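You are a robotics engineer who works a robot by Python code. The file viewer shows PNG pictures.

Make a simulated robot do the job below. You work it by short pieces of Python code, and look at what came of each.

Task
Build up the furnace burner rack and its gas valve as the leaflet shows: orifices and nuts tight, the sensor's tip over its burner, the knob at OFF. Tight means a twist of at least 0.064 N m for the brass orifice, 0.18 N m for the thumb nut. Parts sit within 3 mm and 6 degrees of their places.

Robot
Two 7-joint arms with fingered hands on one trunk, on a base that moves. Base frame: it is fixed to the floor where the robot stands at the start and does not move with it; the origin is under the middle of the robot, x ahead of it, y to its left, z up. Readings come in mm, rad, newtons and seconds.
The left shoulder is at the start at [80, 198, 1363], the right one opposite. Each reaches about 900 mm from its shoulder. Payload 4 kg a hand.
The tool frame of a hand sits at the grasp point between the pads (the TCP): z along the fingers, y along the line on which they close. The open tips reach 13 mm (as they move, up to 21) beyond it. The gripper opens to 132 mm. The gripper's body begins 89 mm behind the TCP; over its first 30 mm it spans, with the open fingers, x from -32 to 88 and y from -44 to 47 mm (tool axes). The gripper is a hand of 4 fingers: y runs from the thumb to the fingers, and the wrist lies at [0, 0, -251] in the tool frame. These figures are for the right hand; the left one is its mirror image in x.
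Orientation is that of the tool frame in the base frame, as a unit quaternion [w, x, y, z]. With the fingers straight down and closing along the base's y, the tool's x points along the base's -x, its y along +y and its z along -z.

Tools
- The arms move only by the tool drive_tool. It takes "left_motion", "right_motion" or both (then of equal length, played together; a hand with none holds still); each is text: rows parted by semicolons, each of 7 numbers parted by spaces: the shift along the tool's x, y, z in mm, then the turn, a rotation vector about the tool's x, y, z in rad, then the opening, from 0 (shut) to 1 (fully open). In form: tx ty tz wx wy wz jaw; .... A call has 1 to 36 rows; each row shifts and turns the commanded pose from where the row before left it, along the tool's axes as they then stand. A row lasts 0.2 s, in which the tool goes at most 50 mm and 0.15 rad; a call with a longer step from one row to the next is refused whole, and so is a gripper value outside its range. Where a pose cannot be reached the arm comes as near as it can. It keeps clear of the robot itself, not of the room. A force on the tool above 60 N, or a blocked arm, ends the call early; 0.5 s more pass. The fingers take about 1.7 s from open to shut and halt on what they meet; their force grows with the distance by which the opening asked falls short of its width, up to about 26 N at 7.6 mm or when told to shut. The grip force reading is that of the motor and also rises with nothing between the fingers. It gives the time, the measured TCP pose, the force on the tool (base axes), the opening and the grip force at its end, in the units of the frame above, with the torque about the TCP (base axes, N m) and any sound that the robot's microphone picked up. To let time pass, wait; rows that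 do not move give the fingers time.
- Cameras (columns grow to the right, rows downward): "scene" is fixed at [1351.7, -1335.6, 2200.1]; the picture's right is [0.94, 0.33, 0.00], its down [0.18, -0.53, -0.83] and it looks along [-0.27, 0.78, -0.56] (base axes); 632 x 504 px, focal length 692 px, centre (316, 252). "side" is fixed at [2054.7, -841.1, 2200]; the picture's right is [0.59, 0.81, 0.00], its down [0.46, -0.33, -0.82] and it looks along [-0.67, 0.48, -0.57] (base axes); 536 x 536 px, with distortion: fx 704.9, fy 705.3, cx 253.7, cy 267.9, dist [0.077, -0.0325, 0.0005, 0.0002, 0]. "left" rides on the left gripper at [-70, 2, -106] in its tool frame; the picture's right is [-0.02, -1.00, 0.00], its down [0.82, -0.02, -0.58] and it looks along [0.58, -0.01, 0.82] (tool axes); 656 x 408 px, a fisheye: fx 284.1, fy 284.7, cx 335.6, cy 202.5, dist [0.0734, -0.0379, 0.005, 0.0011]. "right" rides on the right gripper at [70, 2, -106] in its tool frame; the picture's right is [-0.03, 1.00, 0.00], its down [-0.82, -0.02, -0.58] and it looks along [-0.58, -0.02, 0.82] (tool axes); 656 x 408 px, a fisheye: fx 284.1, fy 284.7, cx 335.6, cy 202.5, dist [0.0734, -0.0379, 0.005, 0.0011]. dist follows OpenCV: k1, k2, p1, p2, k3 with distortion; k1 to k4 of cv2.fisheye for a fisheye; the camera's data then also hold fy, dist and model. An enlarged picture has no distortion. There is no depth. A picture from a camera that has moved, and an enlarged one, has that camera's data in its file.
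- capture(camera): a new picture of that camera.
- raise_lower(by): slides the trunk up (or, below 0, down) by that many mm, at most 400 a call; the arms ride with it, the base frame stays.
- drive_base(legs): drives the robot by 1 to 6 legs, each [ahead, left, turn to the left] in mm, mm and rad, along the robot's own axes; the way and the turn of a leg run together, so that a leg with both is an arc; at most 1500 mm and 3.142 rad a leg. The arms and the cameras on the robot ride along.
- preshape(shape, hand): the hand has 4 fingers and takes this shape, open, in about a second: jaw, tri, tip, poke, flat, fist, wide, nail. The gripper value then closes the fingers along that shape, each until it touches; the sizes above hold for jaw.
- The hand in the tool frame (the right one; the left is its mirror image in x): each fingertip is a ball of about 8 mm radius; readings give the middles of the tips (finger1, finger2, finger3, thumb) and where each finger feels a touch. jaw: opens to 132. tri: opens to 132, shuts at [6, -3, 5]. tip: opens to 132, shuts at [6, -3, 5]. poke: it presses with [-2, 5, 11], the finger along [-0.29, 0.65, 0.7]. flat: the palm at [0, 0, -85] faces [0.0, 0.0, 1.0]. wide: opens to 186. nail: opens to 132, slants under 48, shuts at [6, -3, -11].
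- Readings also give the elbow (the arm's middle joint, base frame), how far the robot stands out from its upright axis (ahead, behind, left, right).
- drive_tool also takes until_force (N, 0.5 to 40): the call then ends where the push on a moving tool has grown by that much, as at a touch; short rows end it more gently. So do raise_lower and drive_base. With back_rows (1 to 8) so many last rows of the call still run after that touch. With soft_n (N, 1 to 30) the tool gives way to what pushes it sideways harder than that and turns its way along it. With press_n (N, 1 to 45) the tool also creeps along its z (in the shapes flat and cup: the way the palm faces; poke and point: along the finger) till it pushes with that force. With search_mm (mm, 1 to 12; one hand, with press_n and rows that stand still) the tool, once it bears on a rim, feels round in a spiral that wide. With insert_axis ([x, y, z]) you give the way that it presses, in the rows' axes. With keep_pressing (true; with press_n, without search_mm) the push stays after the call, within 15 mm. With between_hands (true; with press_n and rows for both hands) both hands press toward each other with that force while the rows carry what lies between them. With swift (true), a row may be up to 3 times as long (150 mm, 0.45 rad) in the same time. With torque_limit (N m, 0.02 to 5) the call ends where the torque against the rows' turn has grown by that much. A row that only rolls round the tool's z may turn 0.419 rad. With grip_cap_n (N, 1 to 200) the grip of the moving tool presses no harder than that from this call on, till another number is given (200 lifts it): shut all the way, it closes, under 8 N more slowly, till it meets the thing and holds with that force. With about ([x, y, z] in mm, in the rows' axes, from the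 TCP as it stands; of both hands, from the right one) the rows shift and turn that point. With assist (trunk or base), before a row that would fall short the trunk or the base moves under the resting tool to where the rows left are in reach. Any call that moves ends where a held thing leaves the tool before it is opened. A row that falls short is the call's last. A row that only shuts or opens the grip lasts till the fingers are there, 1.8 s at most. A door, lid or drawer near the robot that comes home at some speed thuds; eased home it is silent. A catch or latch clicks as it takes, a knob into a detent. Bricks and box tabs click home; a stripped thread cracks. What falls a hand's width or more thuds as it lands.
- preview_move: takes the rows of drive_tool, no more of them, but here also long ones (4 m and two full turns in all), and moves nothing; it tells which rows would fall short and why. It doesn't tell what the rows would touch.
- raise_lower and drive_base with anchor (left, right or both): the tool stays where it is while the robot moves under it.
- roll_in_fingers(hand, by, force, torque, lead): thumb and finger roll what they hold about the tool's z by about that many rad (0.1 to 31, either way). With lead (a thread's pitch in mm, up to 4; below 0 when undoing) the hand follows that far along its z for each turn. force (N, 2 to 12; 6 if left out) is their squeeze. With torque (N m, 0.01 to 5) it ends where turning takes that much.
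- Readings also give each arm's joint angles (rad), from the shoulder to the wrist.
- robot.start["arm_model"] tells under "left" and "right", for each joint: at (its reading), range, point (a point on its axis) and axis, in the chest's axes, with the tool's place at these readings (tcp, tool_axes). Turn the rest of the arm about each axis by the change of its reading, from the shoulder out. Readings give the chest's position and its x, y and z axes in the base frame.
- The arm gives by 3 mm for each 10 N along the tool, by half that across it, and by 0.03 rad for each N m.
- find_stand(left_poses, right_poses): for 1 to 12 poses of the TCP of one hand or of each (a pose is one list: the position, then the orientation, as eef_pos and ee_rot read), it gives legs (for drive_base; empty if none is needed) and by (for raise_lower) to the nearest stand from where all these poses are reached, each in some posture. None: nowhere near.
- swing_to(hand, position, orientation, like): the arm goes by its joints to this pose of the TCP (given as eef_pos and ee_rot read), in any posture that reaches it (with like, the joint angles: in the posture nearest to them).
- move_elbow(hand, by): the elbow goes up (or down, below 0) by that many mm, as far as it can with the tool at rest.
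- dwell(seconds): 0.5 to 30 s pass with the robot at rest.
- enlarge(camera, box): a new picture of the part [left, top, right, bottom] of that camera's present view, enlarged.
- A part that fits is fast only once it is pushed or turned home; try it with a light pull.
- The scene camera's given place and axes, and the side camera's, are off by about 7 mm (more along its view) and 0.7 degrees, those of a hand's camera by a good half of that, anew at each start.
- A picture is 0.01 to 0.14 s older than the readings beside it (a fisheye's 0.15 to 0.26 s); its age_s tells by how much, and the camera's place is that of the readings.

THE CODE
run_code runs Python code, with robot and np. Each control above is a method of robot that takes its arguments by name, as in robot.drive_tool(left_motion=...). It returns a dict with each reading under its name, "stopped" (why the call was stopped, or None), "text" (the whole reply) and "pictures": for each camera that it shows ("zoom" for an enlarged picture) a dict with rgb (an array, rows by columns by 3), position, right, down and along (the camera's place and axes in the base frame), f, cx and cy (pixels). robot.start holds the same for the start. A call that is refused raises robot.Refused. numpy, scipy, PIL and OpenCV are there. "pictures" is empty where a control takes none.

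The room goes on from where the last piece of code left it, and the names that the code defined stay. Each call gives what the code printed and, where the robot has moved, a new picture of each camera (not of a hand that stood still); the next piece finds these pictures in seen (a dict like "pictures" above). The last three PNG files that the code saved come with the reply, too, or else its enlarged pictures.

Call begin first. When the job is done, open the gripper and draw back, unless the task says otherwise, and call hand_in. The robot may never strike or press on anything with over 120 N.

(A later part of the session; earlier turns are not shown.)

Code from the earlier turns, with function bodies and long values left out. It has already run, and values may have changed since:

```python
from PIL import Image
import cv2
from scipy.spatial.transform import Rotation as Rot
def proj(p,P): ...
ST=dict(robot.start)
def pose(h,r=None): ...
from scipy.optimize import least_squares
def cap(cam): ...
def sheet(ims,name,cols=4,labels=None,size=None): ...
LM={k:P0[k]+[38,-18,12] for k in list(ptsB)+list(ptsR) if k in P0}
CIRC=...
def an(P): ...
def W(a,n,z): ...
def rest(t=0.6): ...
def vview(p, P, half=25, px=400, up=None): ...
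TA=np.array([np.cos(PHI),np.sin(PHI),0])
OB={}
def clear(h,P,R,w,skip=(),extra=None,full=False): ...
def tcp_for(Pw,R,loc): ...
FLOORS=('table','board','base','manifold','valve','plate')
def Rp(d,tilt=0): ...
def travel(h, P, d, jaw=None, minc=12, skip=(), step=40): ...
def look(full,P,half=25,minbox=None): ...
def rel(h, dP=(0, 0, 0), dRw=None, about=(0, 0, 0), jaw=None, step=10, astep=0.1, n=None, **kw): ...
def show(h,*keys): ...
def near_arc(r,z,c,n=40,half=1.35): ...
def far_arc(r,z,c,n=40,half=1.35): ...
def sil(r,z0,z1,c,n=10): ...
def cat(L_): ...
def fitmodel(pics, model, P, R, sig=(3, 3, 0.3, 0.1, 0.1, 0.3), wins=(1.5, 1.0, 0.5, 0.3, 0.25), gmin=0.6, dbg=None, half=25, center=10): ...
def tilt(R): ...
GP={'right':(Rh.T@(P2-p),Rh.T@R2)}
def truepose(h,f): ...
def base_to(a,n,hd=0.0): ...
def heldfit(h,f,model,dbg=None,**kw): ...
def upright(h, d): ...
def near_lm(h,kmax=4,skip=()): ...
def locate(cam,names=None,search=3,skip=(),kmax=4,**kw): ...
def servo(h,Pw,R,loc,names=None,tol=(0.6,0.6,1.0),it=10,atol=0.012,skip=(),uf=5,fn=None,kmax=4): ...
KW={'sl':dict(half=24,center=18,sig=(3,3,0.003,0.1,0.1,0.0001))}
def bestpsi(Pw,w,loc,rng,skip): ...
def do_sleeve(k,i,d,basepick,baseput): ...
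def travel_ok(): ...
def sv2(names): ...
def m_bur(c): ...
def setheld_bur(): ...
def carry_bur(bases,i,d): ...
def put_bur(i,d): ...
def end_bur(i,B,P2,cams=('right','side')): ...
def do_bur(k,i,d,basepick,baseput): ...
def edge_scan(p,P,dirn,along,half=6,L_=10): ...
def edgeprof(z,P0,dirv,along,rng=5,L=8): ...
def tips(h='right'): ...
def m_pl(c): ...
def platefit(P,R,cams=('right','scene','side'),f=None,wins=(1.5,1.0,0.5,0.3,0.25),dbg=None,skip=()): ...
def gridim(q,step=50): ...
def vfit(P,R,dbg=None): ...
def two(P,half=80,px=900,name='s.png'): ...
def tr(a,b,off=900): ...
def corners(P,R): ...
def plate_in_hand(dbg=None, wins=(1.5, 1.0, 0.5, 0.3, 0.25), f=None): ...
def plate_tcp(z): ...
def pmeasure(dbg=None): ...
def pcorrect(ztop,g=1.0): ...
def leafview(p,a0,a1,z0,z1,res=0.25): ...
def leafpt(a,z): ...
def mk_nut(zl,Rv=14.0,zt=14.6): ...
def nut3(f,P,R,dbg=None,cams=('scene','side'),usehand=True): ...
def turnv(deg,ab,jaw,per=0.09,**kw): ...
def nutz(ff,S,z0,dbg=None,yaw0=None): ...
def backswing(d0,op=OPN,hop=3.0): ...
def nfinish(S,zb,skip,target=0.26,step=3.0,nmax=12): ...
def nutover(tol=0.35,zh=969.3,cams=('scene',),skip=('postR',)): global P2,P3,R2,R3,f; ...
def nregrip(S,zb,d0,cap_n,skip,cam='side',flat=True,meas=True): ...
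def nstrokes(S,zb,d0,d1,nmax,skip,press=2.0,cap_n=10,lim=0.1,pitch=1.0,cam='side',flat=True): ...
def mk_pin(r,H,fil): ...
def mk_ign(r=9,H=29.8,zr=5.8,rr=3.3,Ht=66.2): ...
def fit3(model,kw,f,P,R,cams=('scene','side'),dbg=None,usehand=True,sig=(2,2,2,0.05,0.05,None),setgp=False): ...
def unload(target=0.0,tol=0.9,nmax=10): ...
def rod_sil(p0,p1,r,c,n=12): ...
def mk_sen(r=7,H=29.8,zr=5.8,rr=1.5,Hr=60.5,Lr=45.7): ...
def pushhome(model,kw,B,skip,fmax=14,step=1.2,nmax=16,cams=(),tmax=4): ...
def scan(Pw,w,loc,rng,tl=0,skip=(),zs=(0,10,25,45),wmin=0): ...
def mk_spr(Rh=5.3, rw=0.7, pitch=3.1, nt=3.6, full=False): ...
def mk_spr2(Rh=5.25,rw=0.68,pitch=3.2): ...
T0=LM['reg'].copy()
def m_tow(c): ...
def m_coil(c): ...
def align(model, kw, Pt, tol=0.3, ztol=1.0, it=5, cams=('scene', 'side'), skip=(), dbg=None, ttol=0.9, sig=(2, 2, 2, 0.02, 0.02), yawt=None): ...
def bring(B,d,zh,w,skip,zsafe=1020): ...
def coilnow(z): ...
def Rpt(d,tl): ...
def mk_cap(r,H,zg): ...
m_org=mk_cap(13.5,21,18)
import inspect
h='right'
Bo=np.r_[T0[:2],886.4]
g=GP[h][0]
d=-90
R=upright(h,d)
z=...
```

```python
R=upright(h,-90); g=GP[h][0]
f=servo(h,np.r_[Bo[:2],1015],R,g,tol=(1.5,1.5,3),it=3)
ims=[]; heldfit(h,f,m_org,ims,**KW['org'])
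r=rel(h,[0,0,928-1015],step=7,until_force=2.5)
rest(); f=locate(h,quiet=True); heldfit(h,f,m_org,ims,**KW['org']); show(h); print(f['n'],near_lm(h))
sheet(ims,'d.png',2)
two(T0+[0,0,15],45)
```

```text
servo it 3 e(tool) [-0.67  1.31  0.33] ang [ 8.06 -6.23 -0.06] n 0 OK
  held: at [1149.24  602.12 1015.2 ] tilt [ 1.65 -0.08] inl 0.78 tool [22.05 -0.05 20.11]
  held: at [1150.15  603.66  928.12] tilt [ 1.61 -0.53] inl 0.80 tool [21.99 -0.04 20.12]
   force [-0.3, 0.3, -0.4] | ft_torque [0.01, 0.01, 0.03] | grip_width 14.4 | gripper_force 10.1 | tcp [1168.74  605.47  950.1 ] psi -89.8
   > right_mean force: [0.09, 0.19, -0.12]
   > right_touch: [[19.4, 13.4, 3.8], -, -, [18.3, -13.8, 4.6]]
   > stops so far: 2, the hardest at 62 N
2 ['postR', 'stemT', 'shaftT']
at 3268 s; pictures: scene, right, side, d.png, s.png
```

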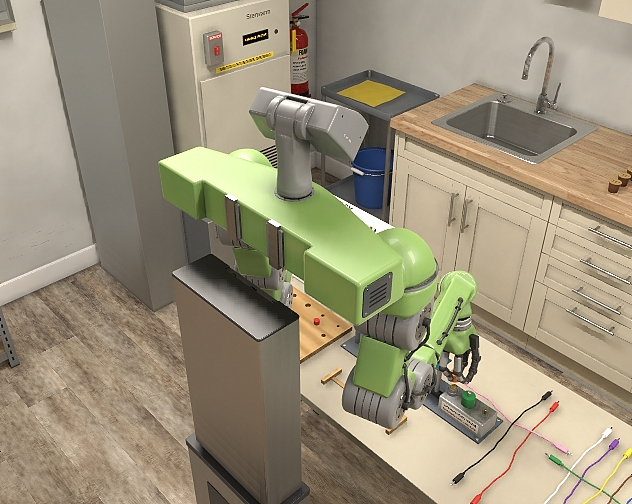

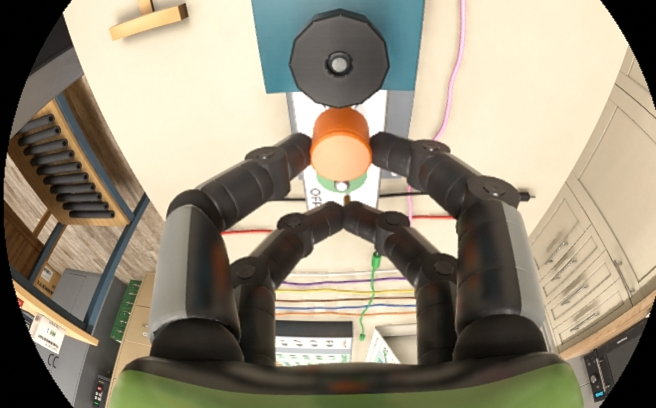

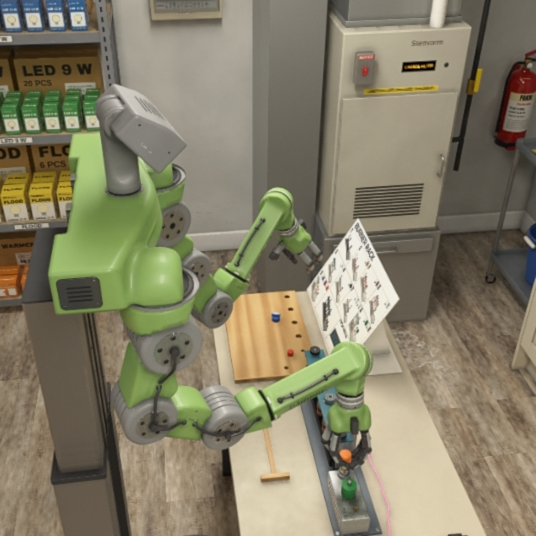

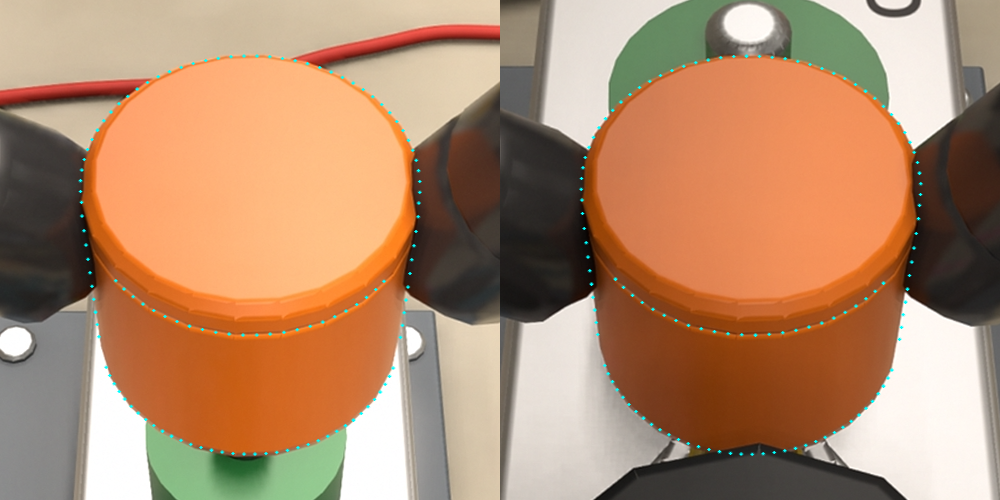

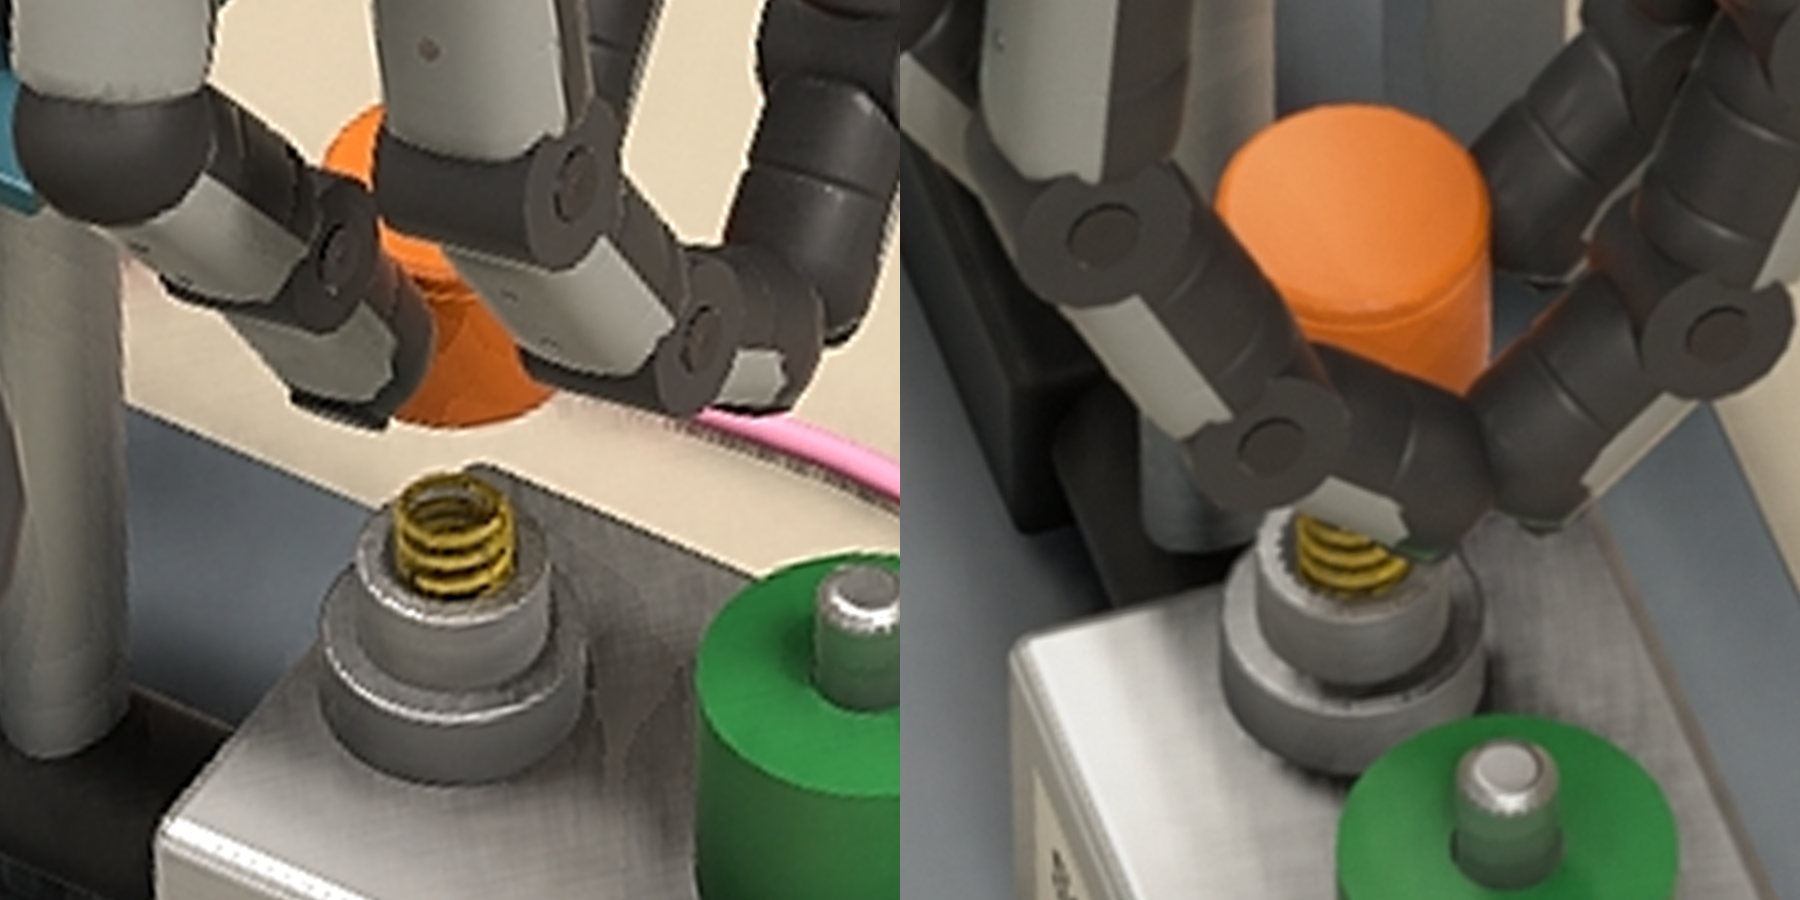

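```python
r=rel(h,[0,0,-19.5],step=4,until_force=2.5)
dd=[]
ok,f,Pb=align(m_org,KW['org'],np.r_[Bo[:2],908],dbg=dd,it=3)
show(h); sheet(dd,'d.png',2)
two(T0+[0,0,10],30)
```

```text
align 0 e [ 0.71 -0.34  0.01] tilt [ 1.65 -0.22] [3.45 0.13] hand e [-0.56 -0.11  0.29] inl 0.43 0.44 n 1 yaw 208.9
  align 1 e [ 0.75 -0.42  1.43] tilt [-1.   -0.06] [-6.85  2.98] hand e [-0.45 -0.15 -0.63] inl 0.40 0.39 n 1 yaw -151.1
  align 2 e [ 0.27  0.2  -0.38] tilt [ 1.52 -1.57] [-3.97  1.58] hand e [-0.54  0.25 -1.86] inl 0.48 0.43 n 1 yaw -151.0
  align 3 e [ 0.04 -0.16 -0.71] tilt [ 3.   -1.28] [ 4.53 -2.81] hand e [-1.78  0.31  0.04] inl 0.55 0.46 n 1 yaw 208.9
   force [-0.4, -0.1, -0.2] | ft_torque [0.02, -0.04, 0.02] | grip_width 15.5 | gripper_force 10.0 | tcp [1170.01  602.75  932.8 ] psi -90.0
   > right_mean force: [-0.18, 0.3, -0.1]
   > right_touch: [[19.1, 12.9, 3.8], -, -, [18.6, -13.5, 4.2]]
   > stops so far: 2, the hardest at 62 N
at 3274 s; pictures: scene, right, side, d.png, s.png
```

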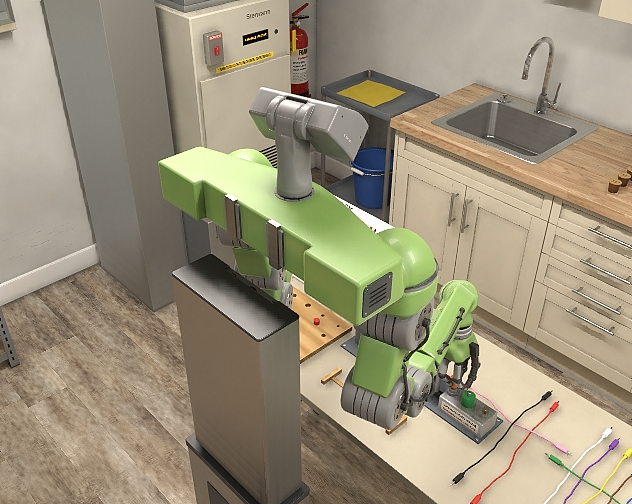

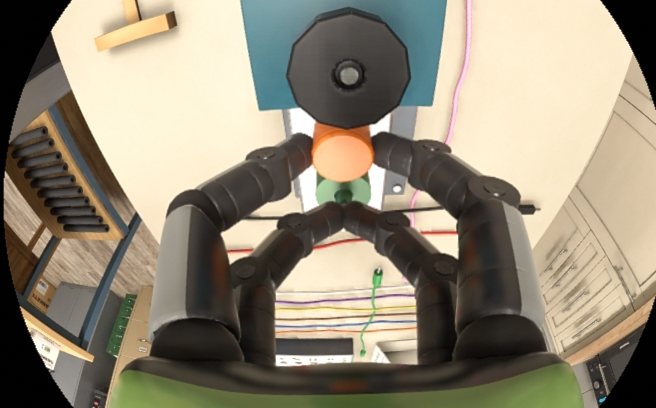

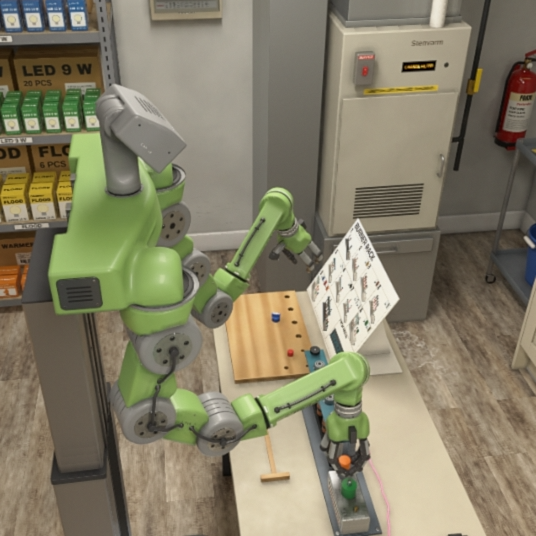

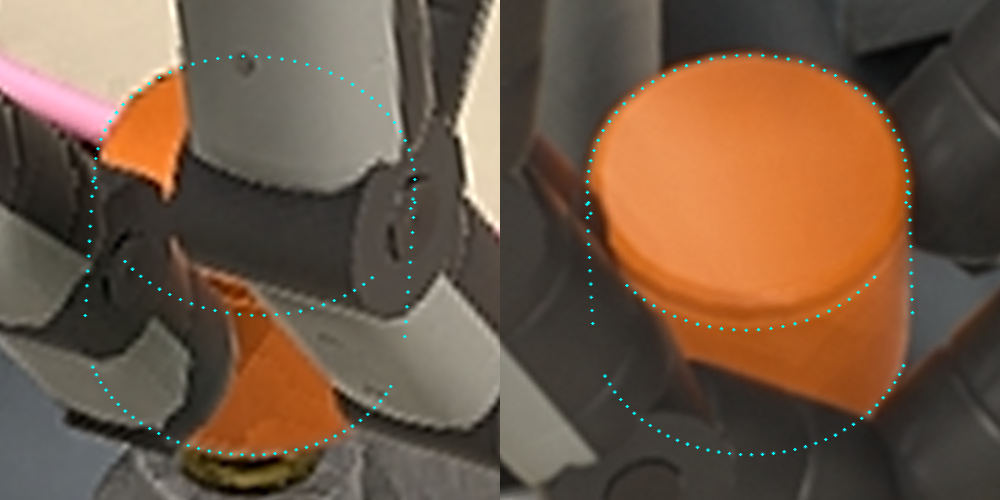

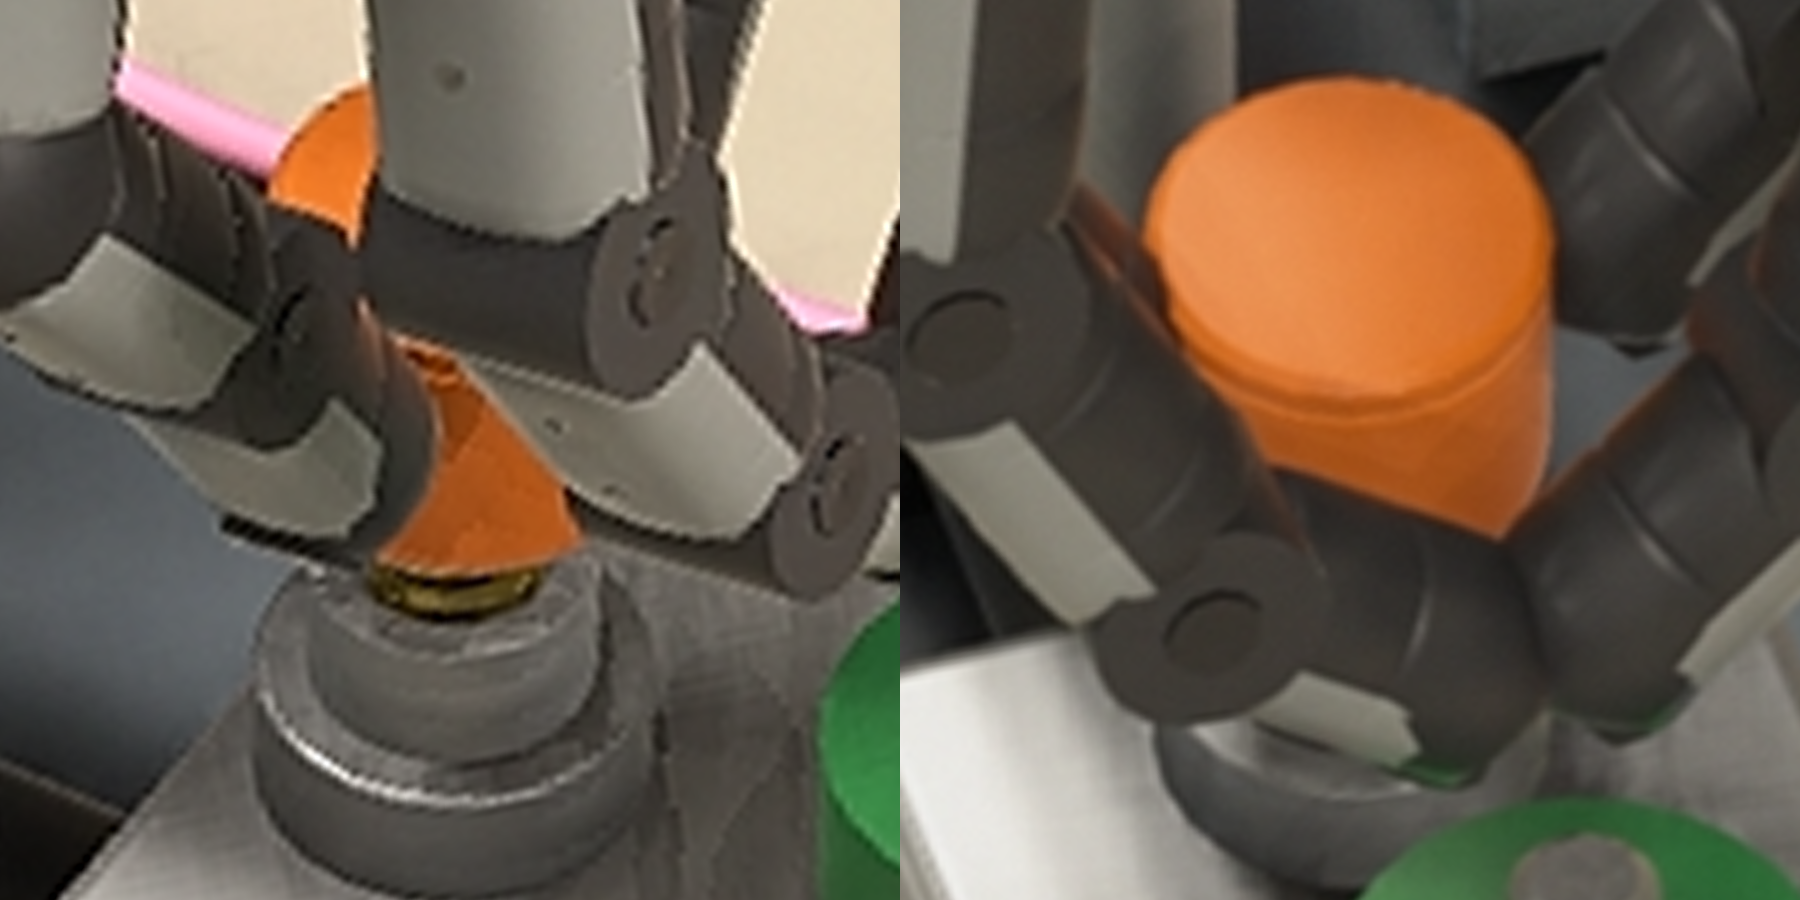

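```python
p,Rh=pose(h); print(tilt(Rh@GP[h][1]), tilt(-Rh), GP[h][0])
```

```text
[ 3.7  -1.71] [-9.47 -0.8 ] [21.99 -0.04 20.12]
at 3274 s; pictures: none, as the robot has not moved
```

```python
def isorg(rgb):
    f=rgb.astype(np.float32); return (f[...,0]-f[...,2])/(f.sum(-1)+30)-0.6*np.maximum(0,(f[...,1]/(f[...,0]+1)-0.68))
def colfit(pics,r,H,P,R,col=isorg,thr=0.2,dbg=None,sig=(2,2,2,0.001,0.001),half=21,ch=0.6):
    # fit a cylinder's outline to the colour edge, only where the outline is seen
    P=np.array(P,float); x=np.zeros(5); sig=np.array(sig,float); S=[cv2.GaussianBlur(col(p['rgb']),(0,0),0.8) for p in pics]; cz=np.array([0,0,H/2])
    def ps(x): R1=R@Rot.from_rotvec([x[3],x[4],0]).as_matrix(); return P+x[:3]+R@cz-R1@cz,R1
    for w in (1.6,1.0,0.7):
        P1,R1=ps(x); data=[]
        for p,s in zip(pics,S):
            c=R1.T@(p['position']-P1); M,Tn=cat([far_arc(r-0.1,H-ch,c,60,1.5),near_arc(r,0.3,c,60,1.5),sil(r,1,H-2,c,14)])
            X=P1+M@R1.T; uv=proj(p,X); t=proj(p,X+0.1*Tn@R1.T)-uv; t/=np.linalg.norm(t,axis=1)[:,None]; nr=np.c_[-t[:,1],t[:,0]]
            c0=proj(p,P1+R1@cz); nr*=np.sign(((uv-c0)*nr).sum(1))[:,None]
            mmpx=np.linalg.norm(X.mean(0)-p['position'])/p['f']; d=np.linspace(-w-0.5,w+0.5,81)/mmpx
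            U=(uv[:,0]+d[:,None]*nr[:,0]).astype(np.float32);V=(uv[:,1]+d[:,None]*nr[:,1]).astype(np.float32); v=cv2.remap(s,U,V,cv2.INTER_LINEAR)
            g=-np.gradient(v,axis=0); ok=(v[:5].mean(0)>thr)&(v[-5:].mean(0)<thr*0.6); i=g.argmax(0); k=np.arange(len(i))
            a_=np.maximum(g,0)**2; dd=(a_*d[:,None]).sum(0)/(a_.sum(0)+1e-9)
            gx=cv2.remap(cv2.Sobel(s,cv2.CV_32F,1,0),U,V,cv2.INTER_LINEAR)[i,k]; gy=cv2.remap(cv2.Sobel(s,cv2.CV_32F,0,1),U,V,cv2.INTER_LINEAR)[i,k]
            ok&=(-(gx*nr[:,0]+gy*nr[:,1])>0.9*np.hypot(gx,gy))
            data.append((p,M[ok],(uv+dd[:,None]*nr)[ok],nr[ok],mmpx,M))
        def res(x):
            P1,R1=ps(x); return np.concatenate([((proj(p,P1+M@R1.T)-tg)*nr).sum(1)*mmpx/0.2 for p,M,tg,nr,mmpx,_ in data if len(M)>1]+[x/sig])
        s_=least_squares(res,x,loss='cauchy',x_scale=sig); x=s_.x
    P1,R1=ps(x)
    if dbg is not None:
        for p,M,tg,nr,mmpx,Mall in data:
            q=vview(p,P1+R1@cz,half,600); im=q['rgb'].copy()
            for MM,cl in((Mall,(90,90,255)),(M,(0,255,255))):
                if len(MM)>1:
                    for u,v in proj(q,P1+MM@R1.T): cv2.circle(im,(int(round(u*4)),int(round(v*4))),4,cl,-1,cv2.LINE_AA,2)
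            dbg.append(im)
    return P1,R1,[len(d[1]) for d in data],np.std(s_.fun[:-5])*0.2
import ast
print(m_org.__closure__ and [c.cell_contents for c in m_org.__closure__])
p,Rh=pose(h); R=Rpt(-90,-13.2)
rel(h,[0,0,0],R@Rh.T,GP[h][0],step=2,astep=0.03,until_force=2.5); rest()
f=locate(h,quiet=True); p,Rh=truepose(h,f); Pe=p+Rh@GP[h][0]; print('hand est',an(Pe-Bo),tilt(Rh@GP[h][1]),f['n'], 'enc',an(pose(h)[0]+pose(h)[1]@GP[h][0]-Bo))
Hh,rr,zg=[c.cell_contents for c in m_org.__closure__]
pics=[look(cap(c),Pe+[0,0,11],27) for c in('scene','side')]; dd=[]
P1,R1,nn,sd=colfit(pics,rr,Hh,Pe,np.eye(3),dbg=dd); print(an(P1-Bo),nn,sd); sheet(dd,'d.png',2)
```

```text
[21, 13.5, 18]
hand est [ 1.14 -0.45 23.04] [ 0.02 -0.85] 1 enc [ 1.86  0.54 21.43]
[ 2.25 -0.28 25.37] [11, 83] 0.22391810788595357
at 3275 s; pictures: scene, right, side, d.png
```

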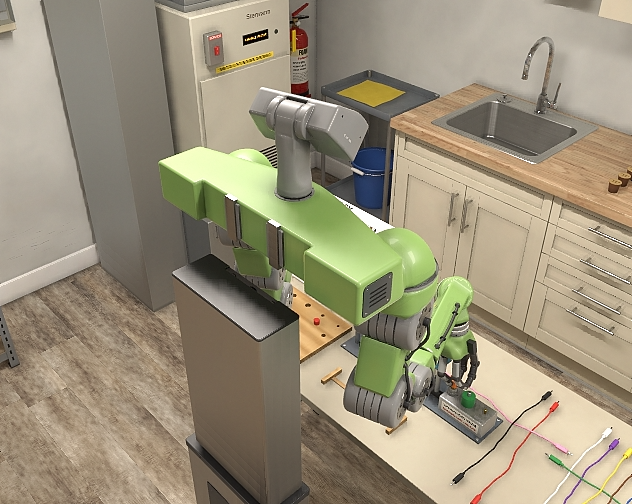

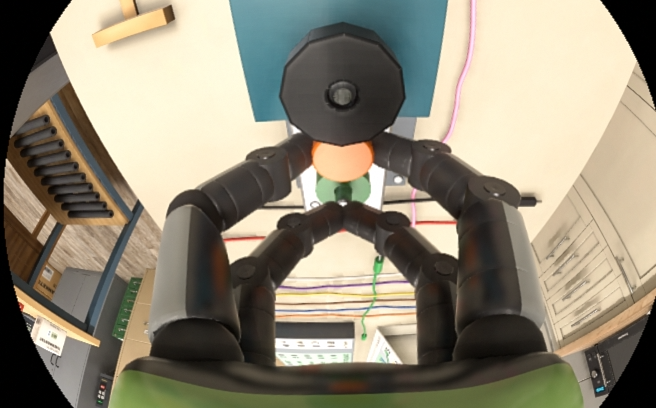

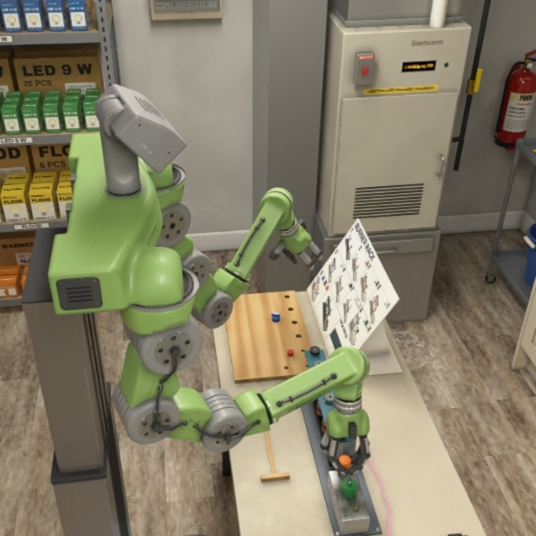

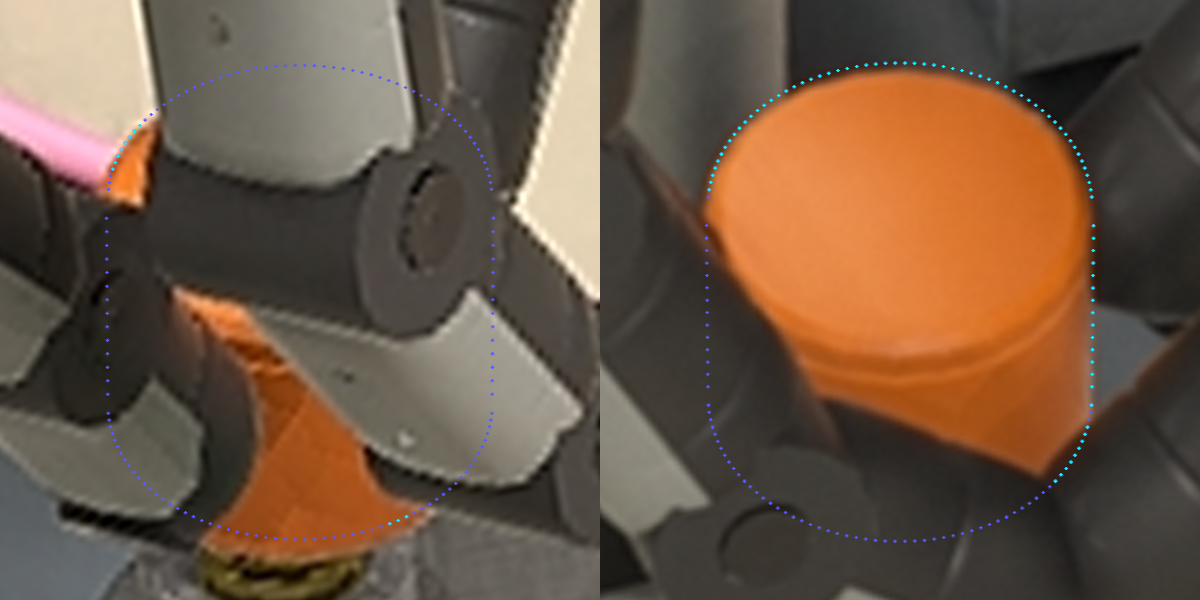

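```python
def isorg(rgb):
    f=rgb.astype(np.float32); return np.minimum(f[...,0]-f[...,1],f[...,0]-f[...,2])/200
pics=[look(cap(c),Pe+[0,0,11],27) for c in('scene','side')]; dd=[]
P1,R1,nn,sd=colfit(pics,rr,Hh,Pe,np.eye(3),dbg=dd,thr=0.25); print(an(P1-Bo),nn,sd)
P1,R1,nn,sd=colfit(pics,rr,Hh,Pe,np.eye(3),dbg=dd,thr=0.25,sig=(2,2,2,0.03,0.03)); print(an(P1-Bo),tilt(R1),nn,sd)
sheet(dd,'d.png',2)
```

```text
[ 2.16 -0.25 25.26] [13, 85] 0.23752419922467347
[ 3.88 -0.88 26.43] [-4.88  1.47] [10, 87] 0.16924499114498237
at 3275 s; pictures: d.png
```

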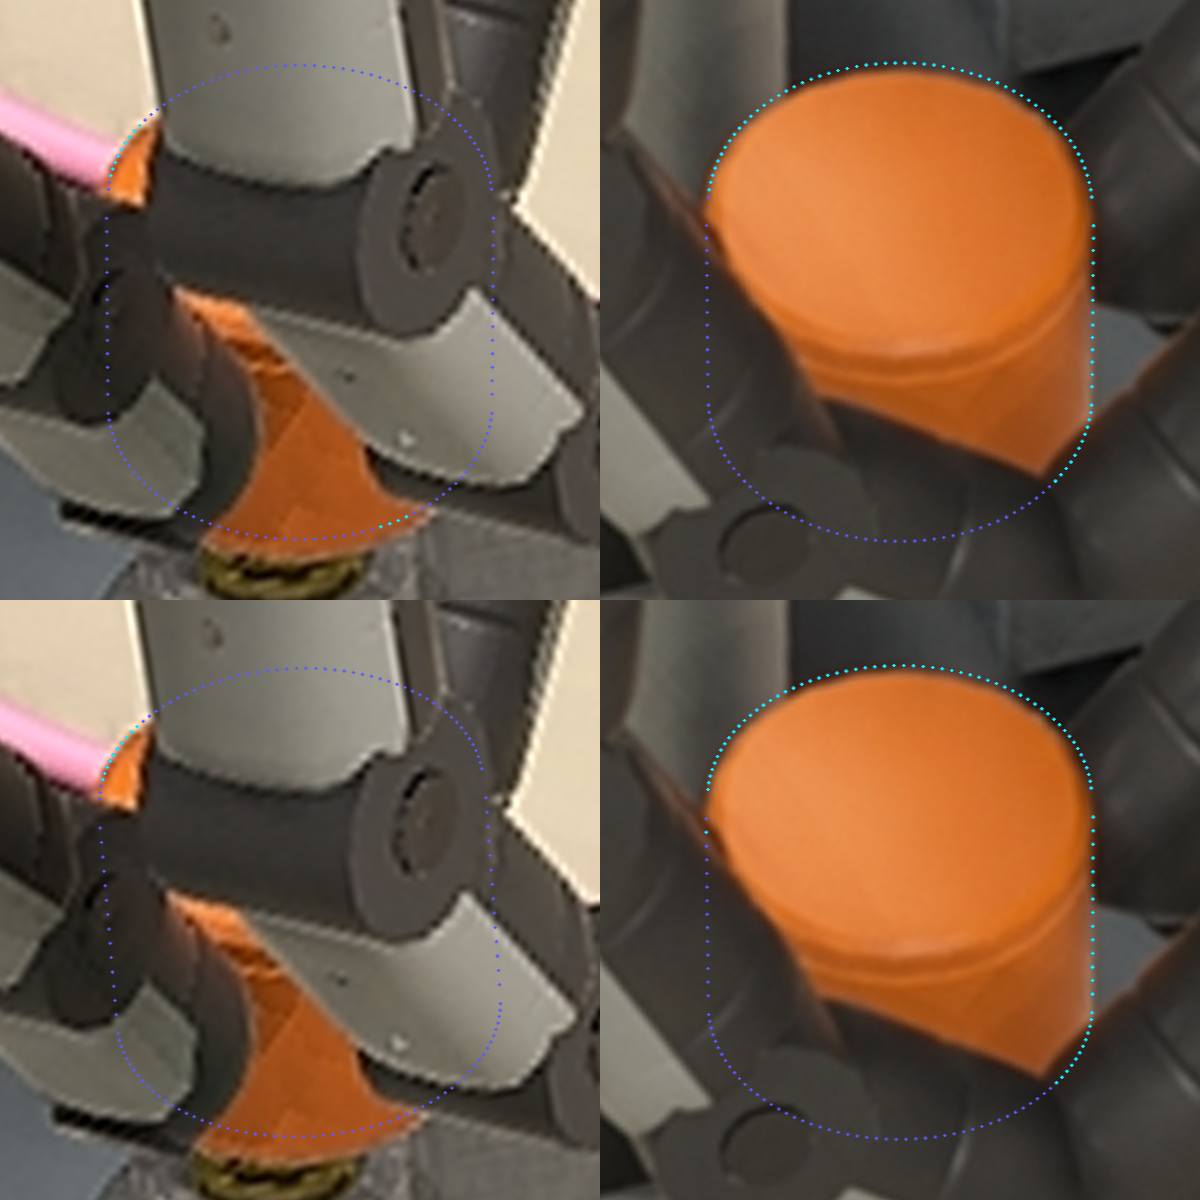

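```python
dd=[]
for r_,H_,ch in((13.5,21,0.6),(13.2,21,0.6),(13.2,21,1.0),(13.0,21,0.8),(13.2,22,0.8)):
    P1=Bo+W(1.2,-0.3,22)-W(0,0,0)
    for k in range(2): P1,R1,nn,sd=colfit(pics,r_,H_,P1,np.eye(3),dbg=dd if(k==1 and r_==13.2 and H_==21) else None,thr=0.2,ch=ch)
    print(r_,H_,ch,an(P1-Bo),nn,'%.2f'%sd)
sheet(dd,'d.png',2)
```

```text
13.5 21 0.6 [ 2.29 -0.29 25.44] [10, 83] 0.22
13.2 21 0.6 [ 1.67  0.2  24.9 ] [9, 83] 0.28
13.2 21 1.0 [ 1.66  0.21 25.27] [9, 83] 0.28
13.0 21 0.8 [ 1.06  0.68 24.3 ] [10, 77] 0.29
13.2 22 0.8 [ 1.77  0.12 24.3 ] [13, 83] 0.30
at 3275 s; pictures: d.png
```

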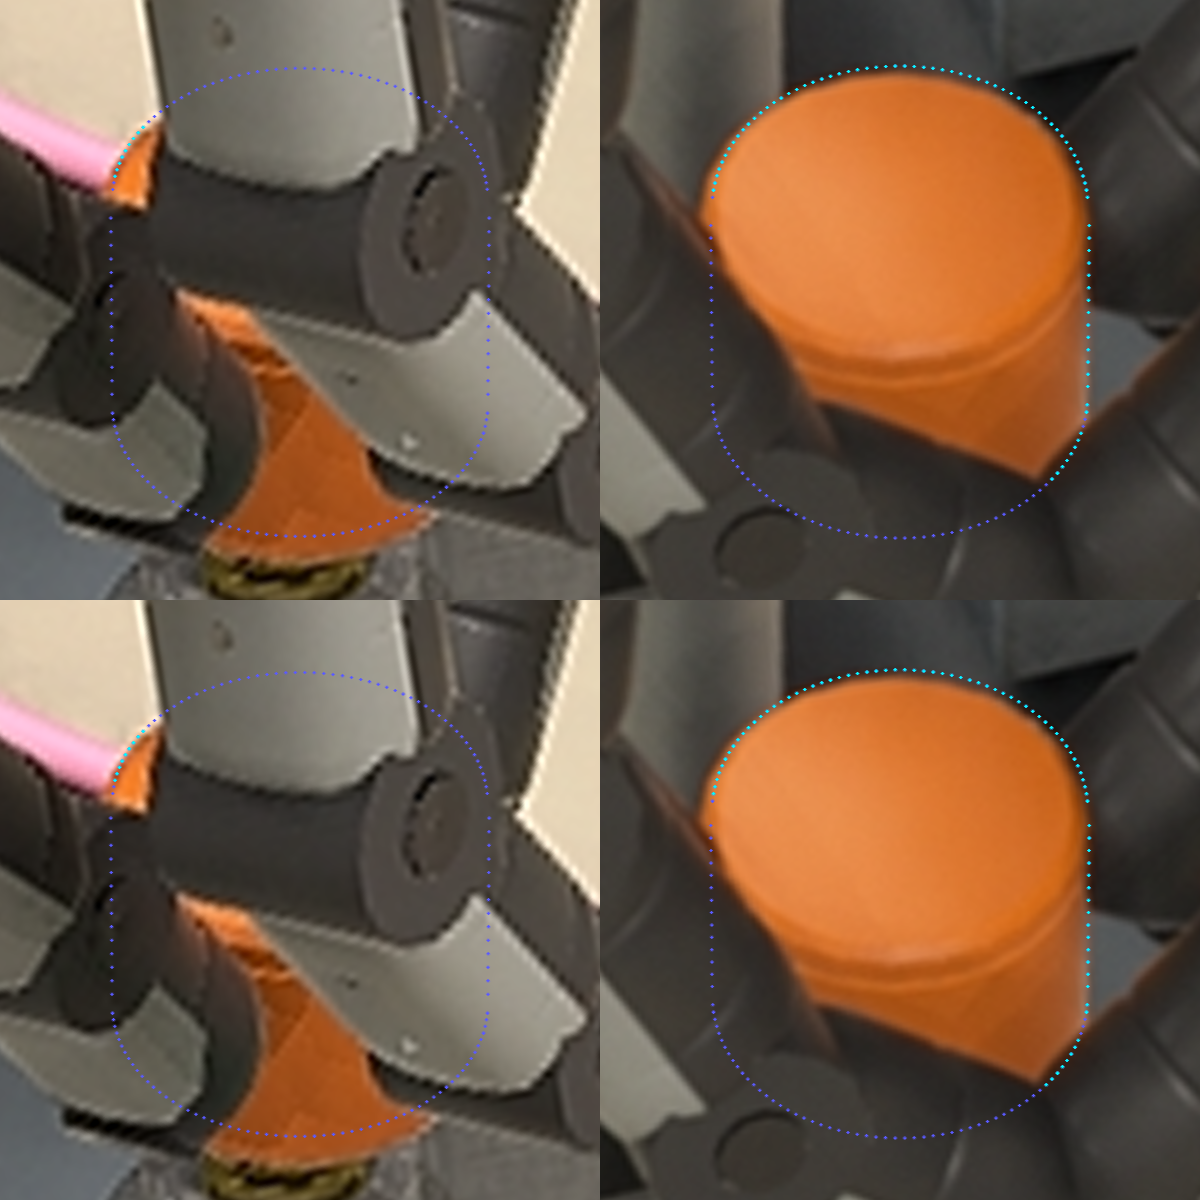

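```python
def arc(r,z,c,t0,t1,n):
    az=np.arctan2(c[1],c[0]); t=az+np.radians(np.linspace(t0,t1,n)); return np.c_[r*np.cos(t),r*np.sin(t),np.full(n,z)],np.c_[-np.sin(t),np.cos(t),np.zeros(n)]
CS=cap('scene')['position']; CD=cap('side')['position']
def m_vis(c):
    az=np.degrees(np.arctan2(c[1],c[0])); azs=np.degrees(np.arctan2(*(CS-T0)[1::-1]))
    if abs(az-azs)<8: return cat([arc(13.4,0.2,c,-22,38,24),arc(13.4,20.4,c,228,262,14)])
    s=sil(13.4,2,14,c,10)
    return cat([arc(13.4,20.4,c,95,265,44),(s[0][:10],s[1][:10]),arc(13.4,18,c,-25,50,16)])
def visfit(P,dbg=None,sig=(2,2,2,0.002,0.002,0.0001)):
    pics=[look(cap(c),P+[0,0,11],27) for c in('scene','side')]
    return fitmodel(pics,m_vis,P,np.eye(3),sig=sig,wins=(2.0,1.2,0.6,0.4,0.3),dbg=dbg,half=21,center=11)
dd=[]
for z in (21,22.5,24):
    P1,R1,inl=visfit(Bo+W(1.2,-0.3,z)-W(0,0,0),dd if z==22.5 else None); print(an(P1-Bo),inl)
P1,R1,inl=visfit(P1,dd,sig=(2,2,2,0.03,0.03,0.0001)); print(an(P1-Bo),tilt(R1),inl)
sheet(dd,'d.png',2)
```

```text
[-0.34  0.77 21.56] 0.7962962962962963
[-0.47  0.94 21.27] 0.8055555555555556
[-0.9   0.93 20.87] 0.7592592592592593
[-2.34  1.49 17.71] [-6.25  1.56] 0.75
at 3275 s; pictures: d.png
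```

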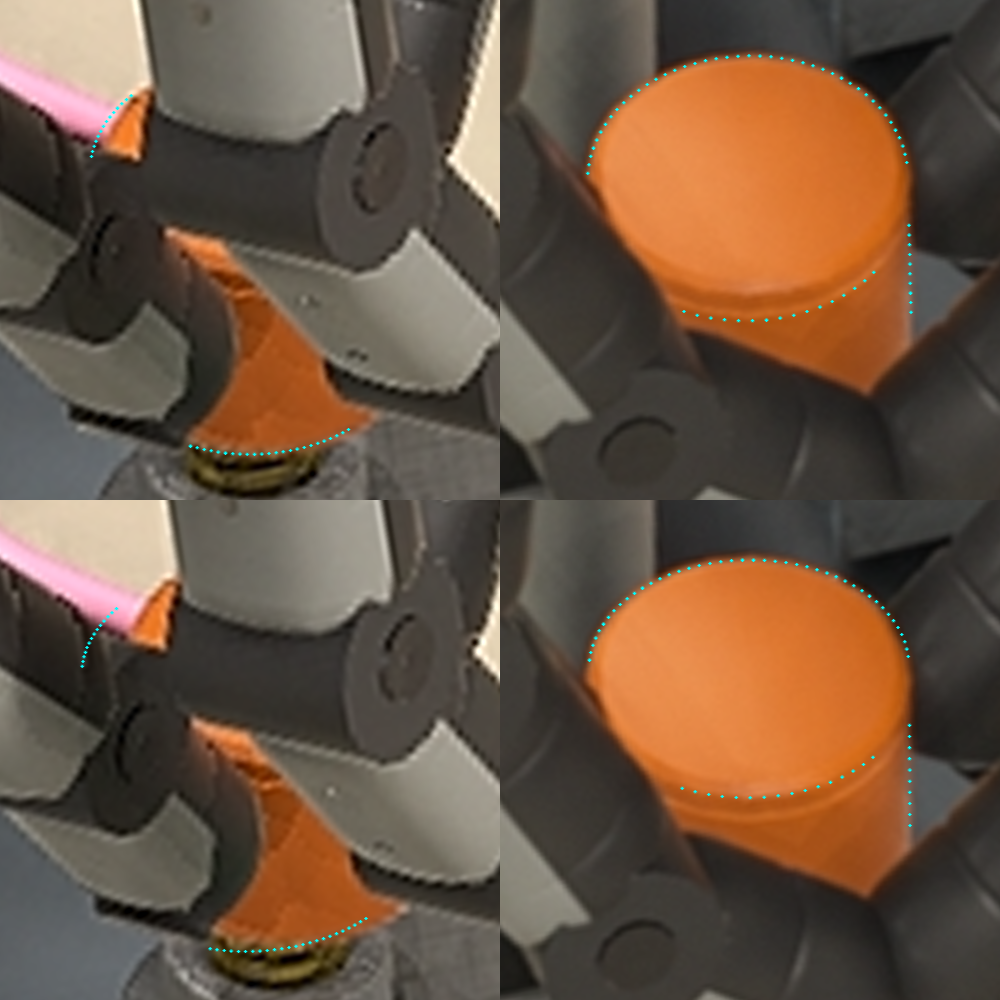

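```python
print(CIRC); print({k:an(v) for k,v in LM.items()})
f=locate(h,quiet=False); p,Rh=truepose(h,f); Pe=p+Rh@GP[h][0]; print(an(Pe-Bo), an(f['position']))
C=W(1185,604,905); z=look(f,C,55); q=vview(z,C,50,1000,up=TA); im=q['rgb'].copy()
def drawc(im,q,P,r,cl=(0,255,255),n=60):
    t=np.linspace(0,2*np.pi,n,endpoint=False); X=P+np.c_[r*np.cos(t),r*np.sin(t),0*t]
    for u,v in proj(q,X): cv2.circle(im,(int(round(u*4)),int(round(v*4))),5,cl,-1,cv2.LINE_AA,2)
drawc(im,q,LM['stemT'],CIRC['stemT'][0],n=20); drawc(im,q,np.r_[LM['stemT'][:2],904.4],OB['coil'][0][3]); drawc(im,q,Pe+[0,0,20.4],13.4,(0,0,255))
Image.fromarray(im).save('d.png'); print(OB['coil'])
```

```text
{'boltFL': (3.92, 0), 'boltFR': (3.92, 0), 'boltBL': (3.92, 0), 'b1': (4.47, 1), 'b4': (4.47, 1), 'b3': (4.47, 1), 'b2': (4.47, 1), 'h1': (8.93, 1), 'h2': (8.93, 1), 'h3': (8.93, 1), 'h4': (8.93, 1), 'hI': (5.75, 1), 'hS': (4.3, 1), 'postR': (1.98, 0), 'hP': (6.75, 1), 'stemT': (2.95, 0), 'shaftT': (1.6, 0)}
{'bur1': array([404.26, 603.27, 914.08]), 'bur2': array([470.26, 603.28, 914.15]), 'bur3': array([536.14, 603.33, 914.2 ]), 'bur4': array([602.03, 603.35, 914.24]), 'slA': array([419.81, 468.11, 872.34]), 'slB': array([656.57, 460.59, 872.44]), 'slC': array([713.97, 468.26, 872.37]), 'slD': array([680.58, 527.54, 872.31]), 'green': array([482.22, 475.23, 864.37]), 'nutA': array([444.18, 542.59, 851.35]), 'nutB': array([596.28, 480.33, 851.41]), 'orange': array([609.35, 542.06, 857.2 ]), 'red': array([682.82, 564.29, 850.87]), 'oA': array([433.49, 425.51, 858.43]), 'oB': array([553.88, 435.92, 858.28]), 'oC': array([554.32, 490.8 , 858.7 ]), 'oD': array([703.75, 423.41, 858.49]), 'ign': array([669.52, 602.83, 903.26]), 'spring': array([733.7 , 543.34, 849.79]), 'st1': array([868.74, 603.5 , 859.4 ]),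 'st2': array([928.62, 603.52, 859.51]), 'st3': array([988.59, 603.6 , 859.47]), 'st4': array([1048.48,  603.63,  859.51]), 'postL': array([813.96, 603.35, 967.54]), 'postR': array([1103.43,  603.66,  967.32]), 'redS': array([868.73, 651.39, 924.39]), 'blueS': array([1048.46,  651.52,  924.43]), 'reg': array([1150.33,  603.57,  896.2 ]), 'stem': array([1198.3,  603.7,  916.1]), 'shaft': array([1248.3,  607.7,  890.4]), 'plL': array([843.4 , 482.28, 838.05]), 'plR': array([1121.12,  400.55,  838.05]), 'boltFR': array([1263.34,  566.66,  828.4 ]), 'boltFL': array([798.89, 566.39, 828.33]), 'bcFR': array([764.7 , 393.82, 836.09]), 'bcBR': array([764.22, 632.31, 835.7 ]), 'bcFL': array([375.55, 393.95, 835.53]), 'plH1': array([896.01, 466.8 , 838.05]), 'plH2': array([953.51, 449.88, 838.05]), 'plH3': array([1011.01,  432.96,  838.05]), 'plH4': array([1068.51,  416.03,  838.05]), 'knob': array([517.76, 548.39, 858.  ]), 'o3': array([988.6, 603.4, 874.6]), 'o4': array([1048.54,  603.4 ,  874.6 ]), 'o1': array([868.72, 603.4 , 874.6 ]), 'o2': array([928.66, 603.4 , 874.6 ]), 'sen_tip': array([734.51, 557.89, 896.91]), 'sen_bodytop': array([734.48, 603.59, 866.07]), 'sen_armnear': array([735.21, 595.5 , 897.65]), 'boltBL': array([798.81, 657.09, 828.35]), 'boltBR': array([1264.,  658.,  826.]), 'sls1': array([869.47, 604.06, 888.54]), 'sls2': array([928.74, 603.3 , 888.56]), 'sls4': array([1047.8 ,  603.91,  888.18]), 'sls3': array([988.49, 603.94, 888.41]), 'b1': array([869.27, 603.82, 966.3 ]), 'b4': array([1047.36,  603.66,  966.15]), 'b3': array([988.33, 604.52, 966.18]), 'b2': array([929.32, 603.25, 966.23]), 'h1': array([404.3 , 603.2 , 836.45]), 'h2': array([470.2 , 603.2 , 836.45]), 'h3': array([536.3 , 603.3 , 836.45]), 'h4': array([602.15, 603.3 , 836.45]), 'hI': array([668.05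, 603.3 , 836.45]), 'hS': array([733.94, 603.43, 836.45]), 'hP': array([733.98, 543.5 , 836.45]), 'stemT': array([1198.3 ,  603.65,  916.4 ]), 'shaftT': array([1248.15,  607.65,  890.35])}
  locate right [ 0.16 -0.04  0.08 -0.01 -0.03  0.  ] {'postR': 0.0}
[ 1.14 -0.45 23.04] [1074.61  602.93 1023.55]
[('c', 1198.5, 603.6, 17, 876.6, 904.6)]
at 3275 s; pictures: d.png
```

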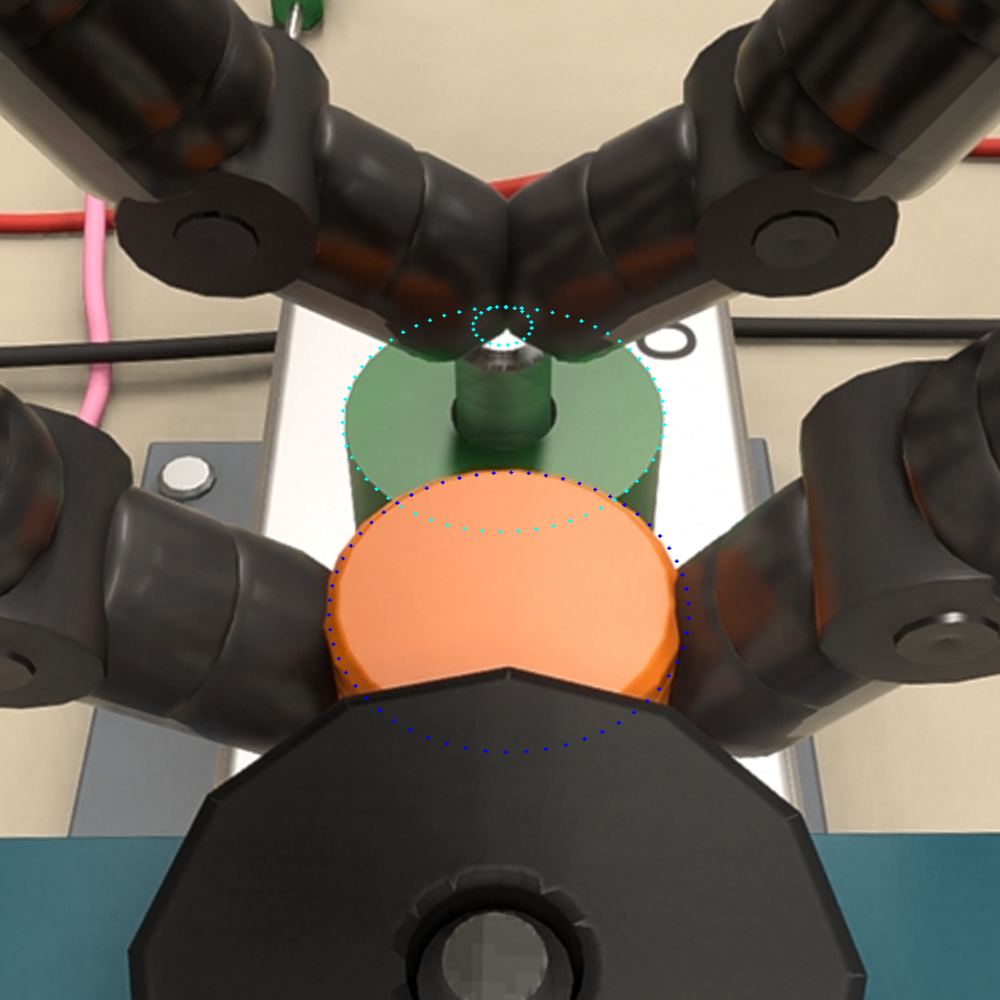

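```python
rel(h,W(-1.2,0.1,24)-W(0,0,0),step=4,until_force=2.5); rest()
f=locate(h,quiet=False); p,Rh=truepose(h,f); Pe=p+Rh@GP[h][0]; print(an(Pe-Bo))
dd=[]
pics=[look(ff,Pe+[0,0,11],27) for ff in(f,cap('scene'),cap('side'))]
for q in pics:
    v=vview(q,Pe+[0,0,11],21,800); im=v['rgb'].copy()
    drawc(im,v,Pe+[0,0,20.4],13.4); drawc(im,v,Pe+[0,0,0.2],13.4); dd.append(im)
sheet(dd,'d.png',3)
```

```text
locate right [-1.38  1.27  0.84 -0.27 -0.96  0.18] {'postR': 0.04, 'shaftT': 0.15}
[-0.33 -0.14 46.71]
at 3277 s; pictures: scene, right, side
```

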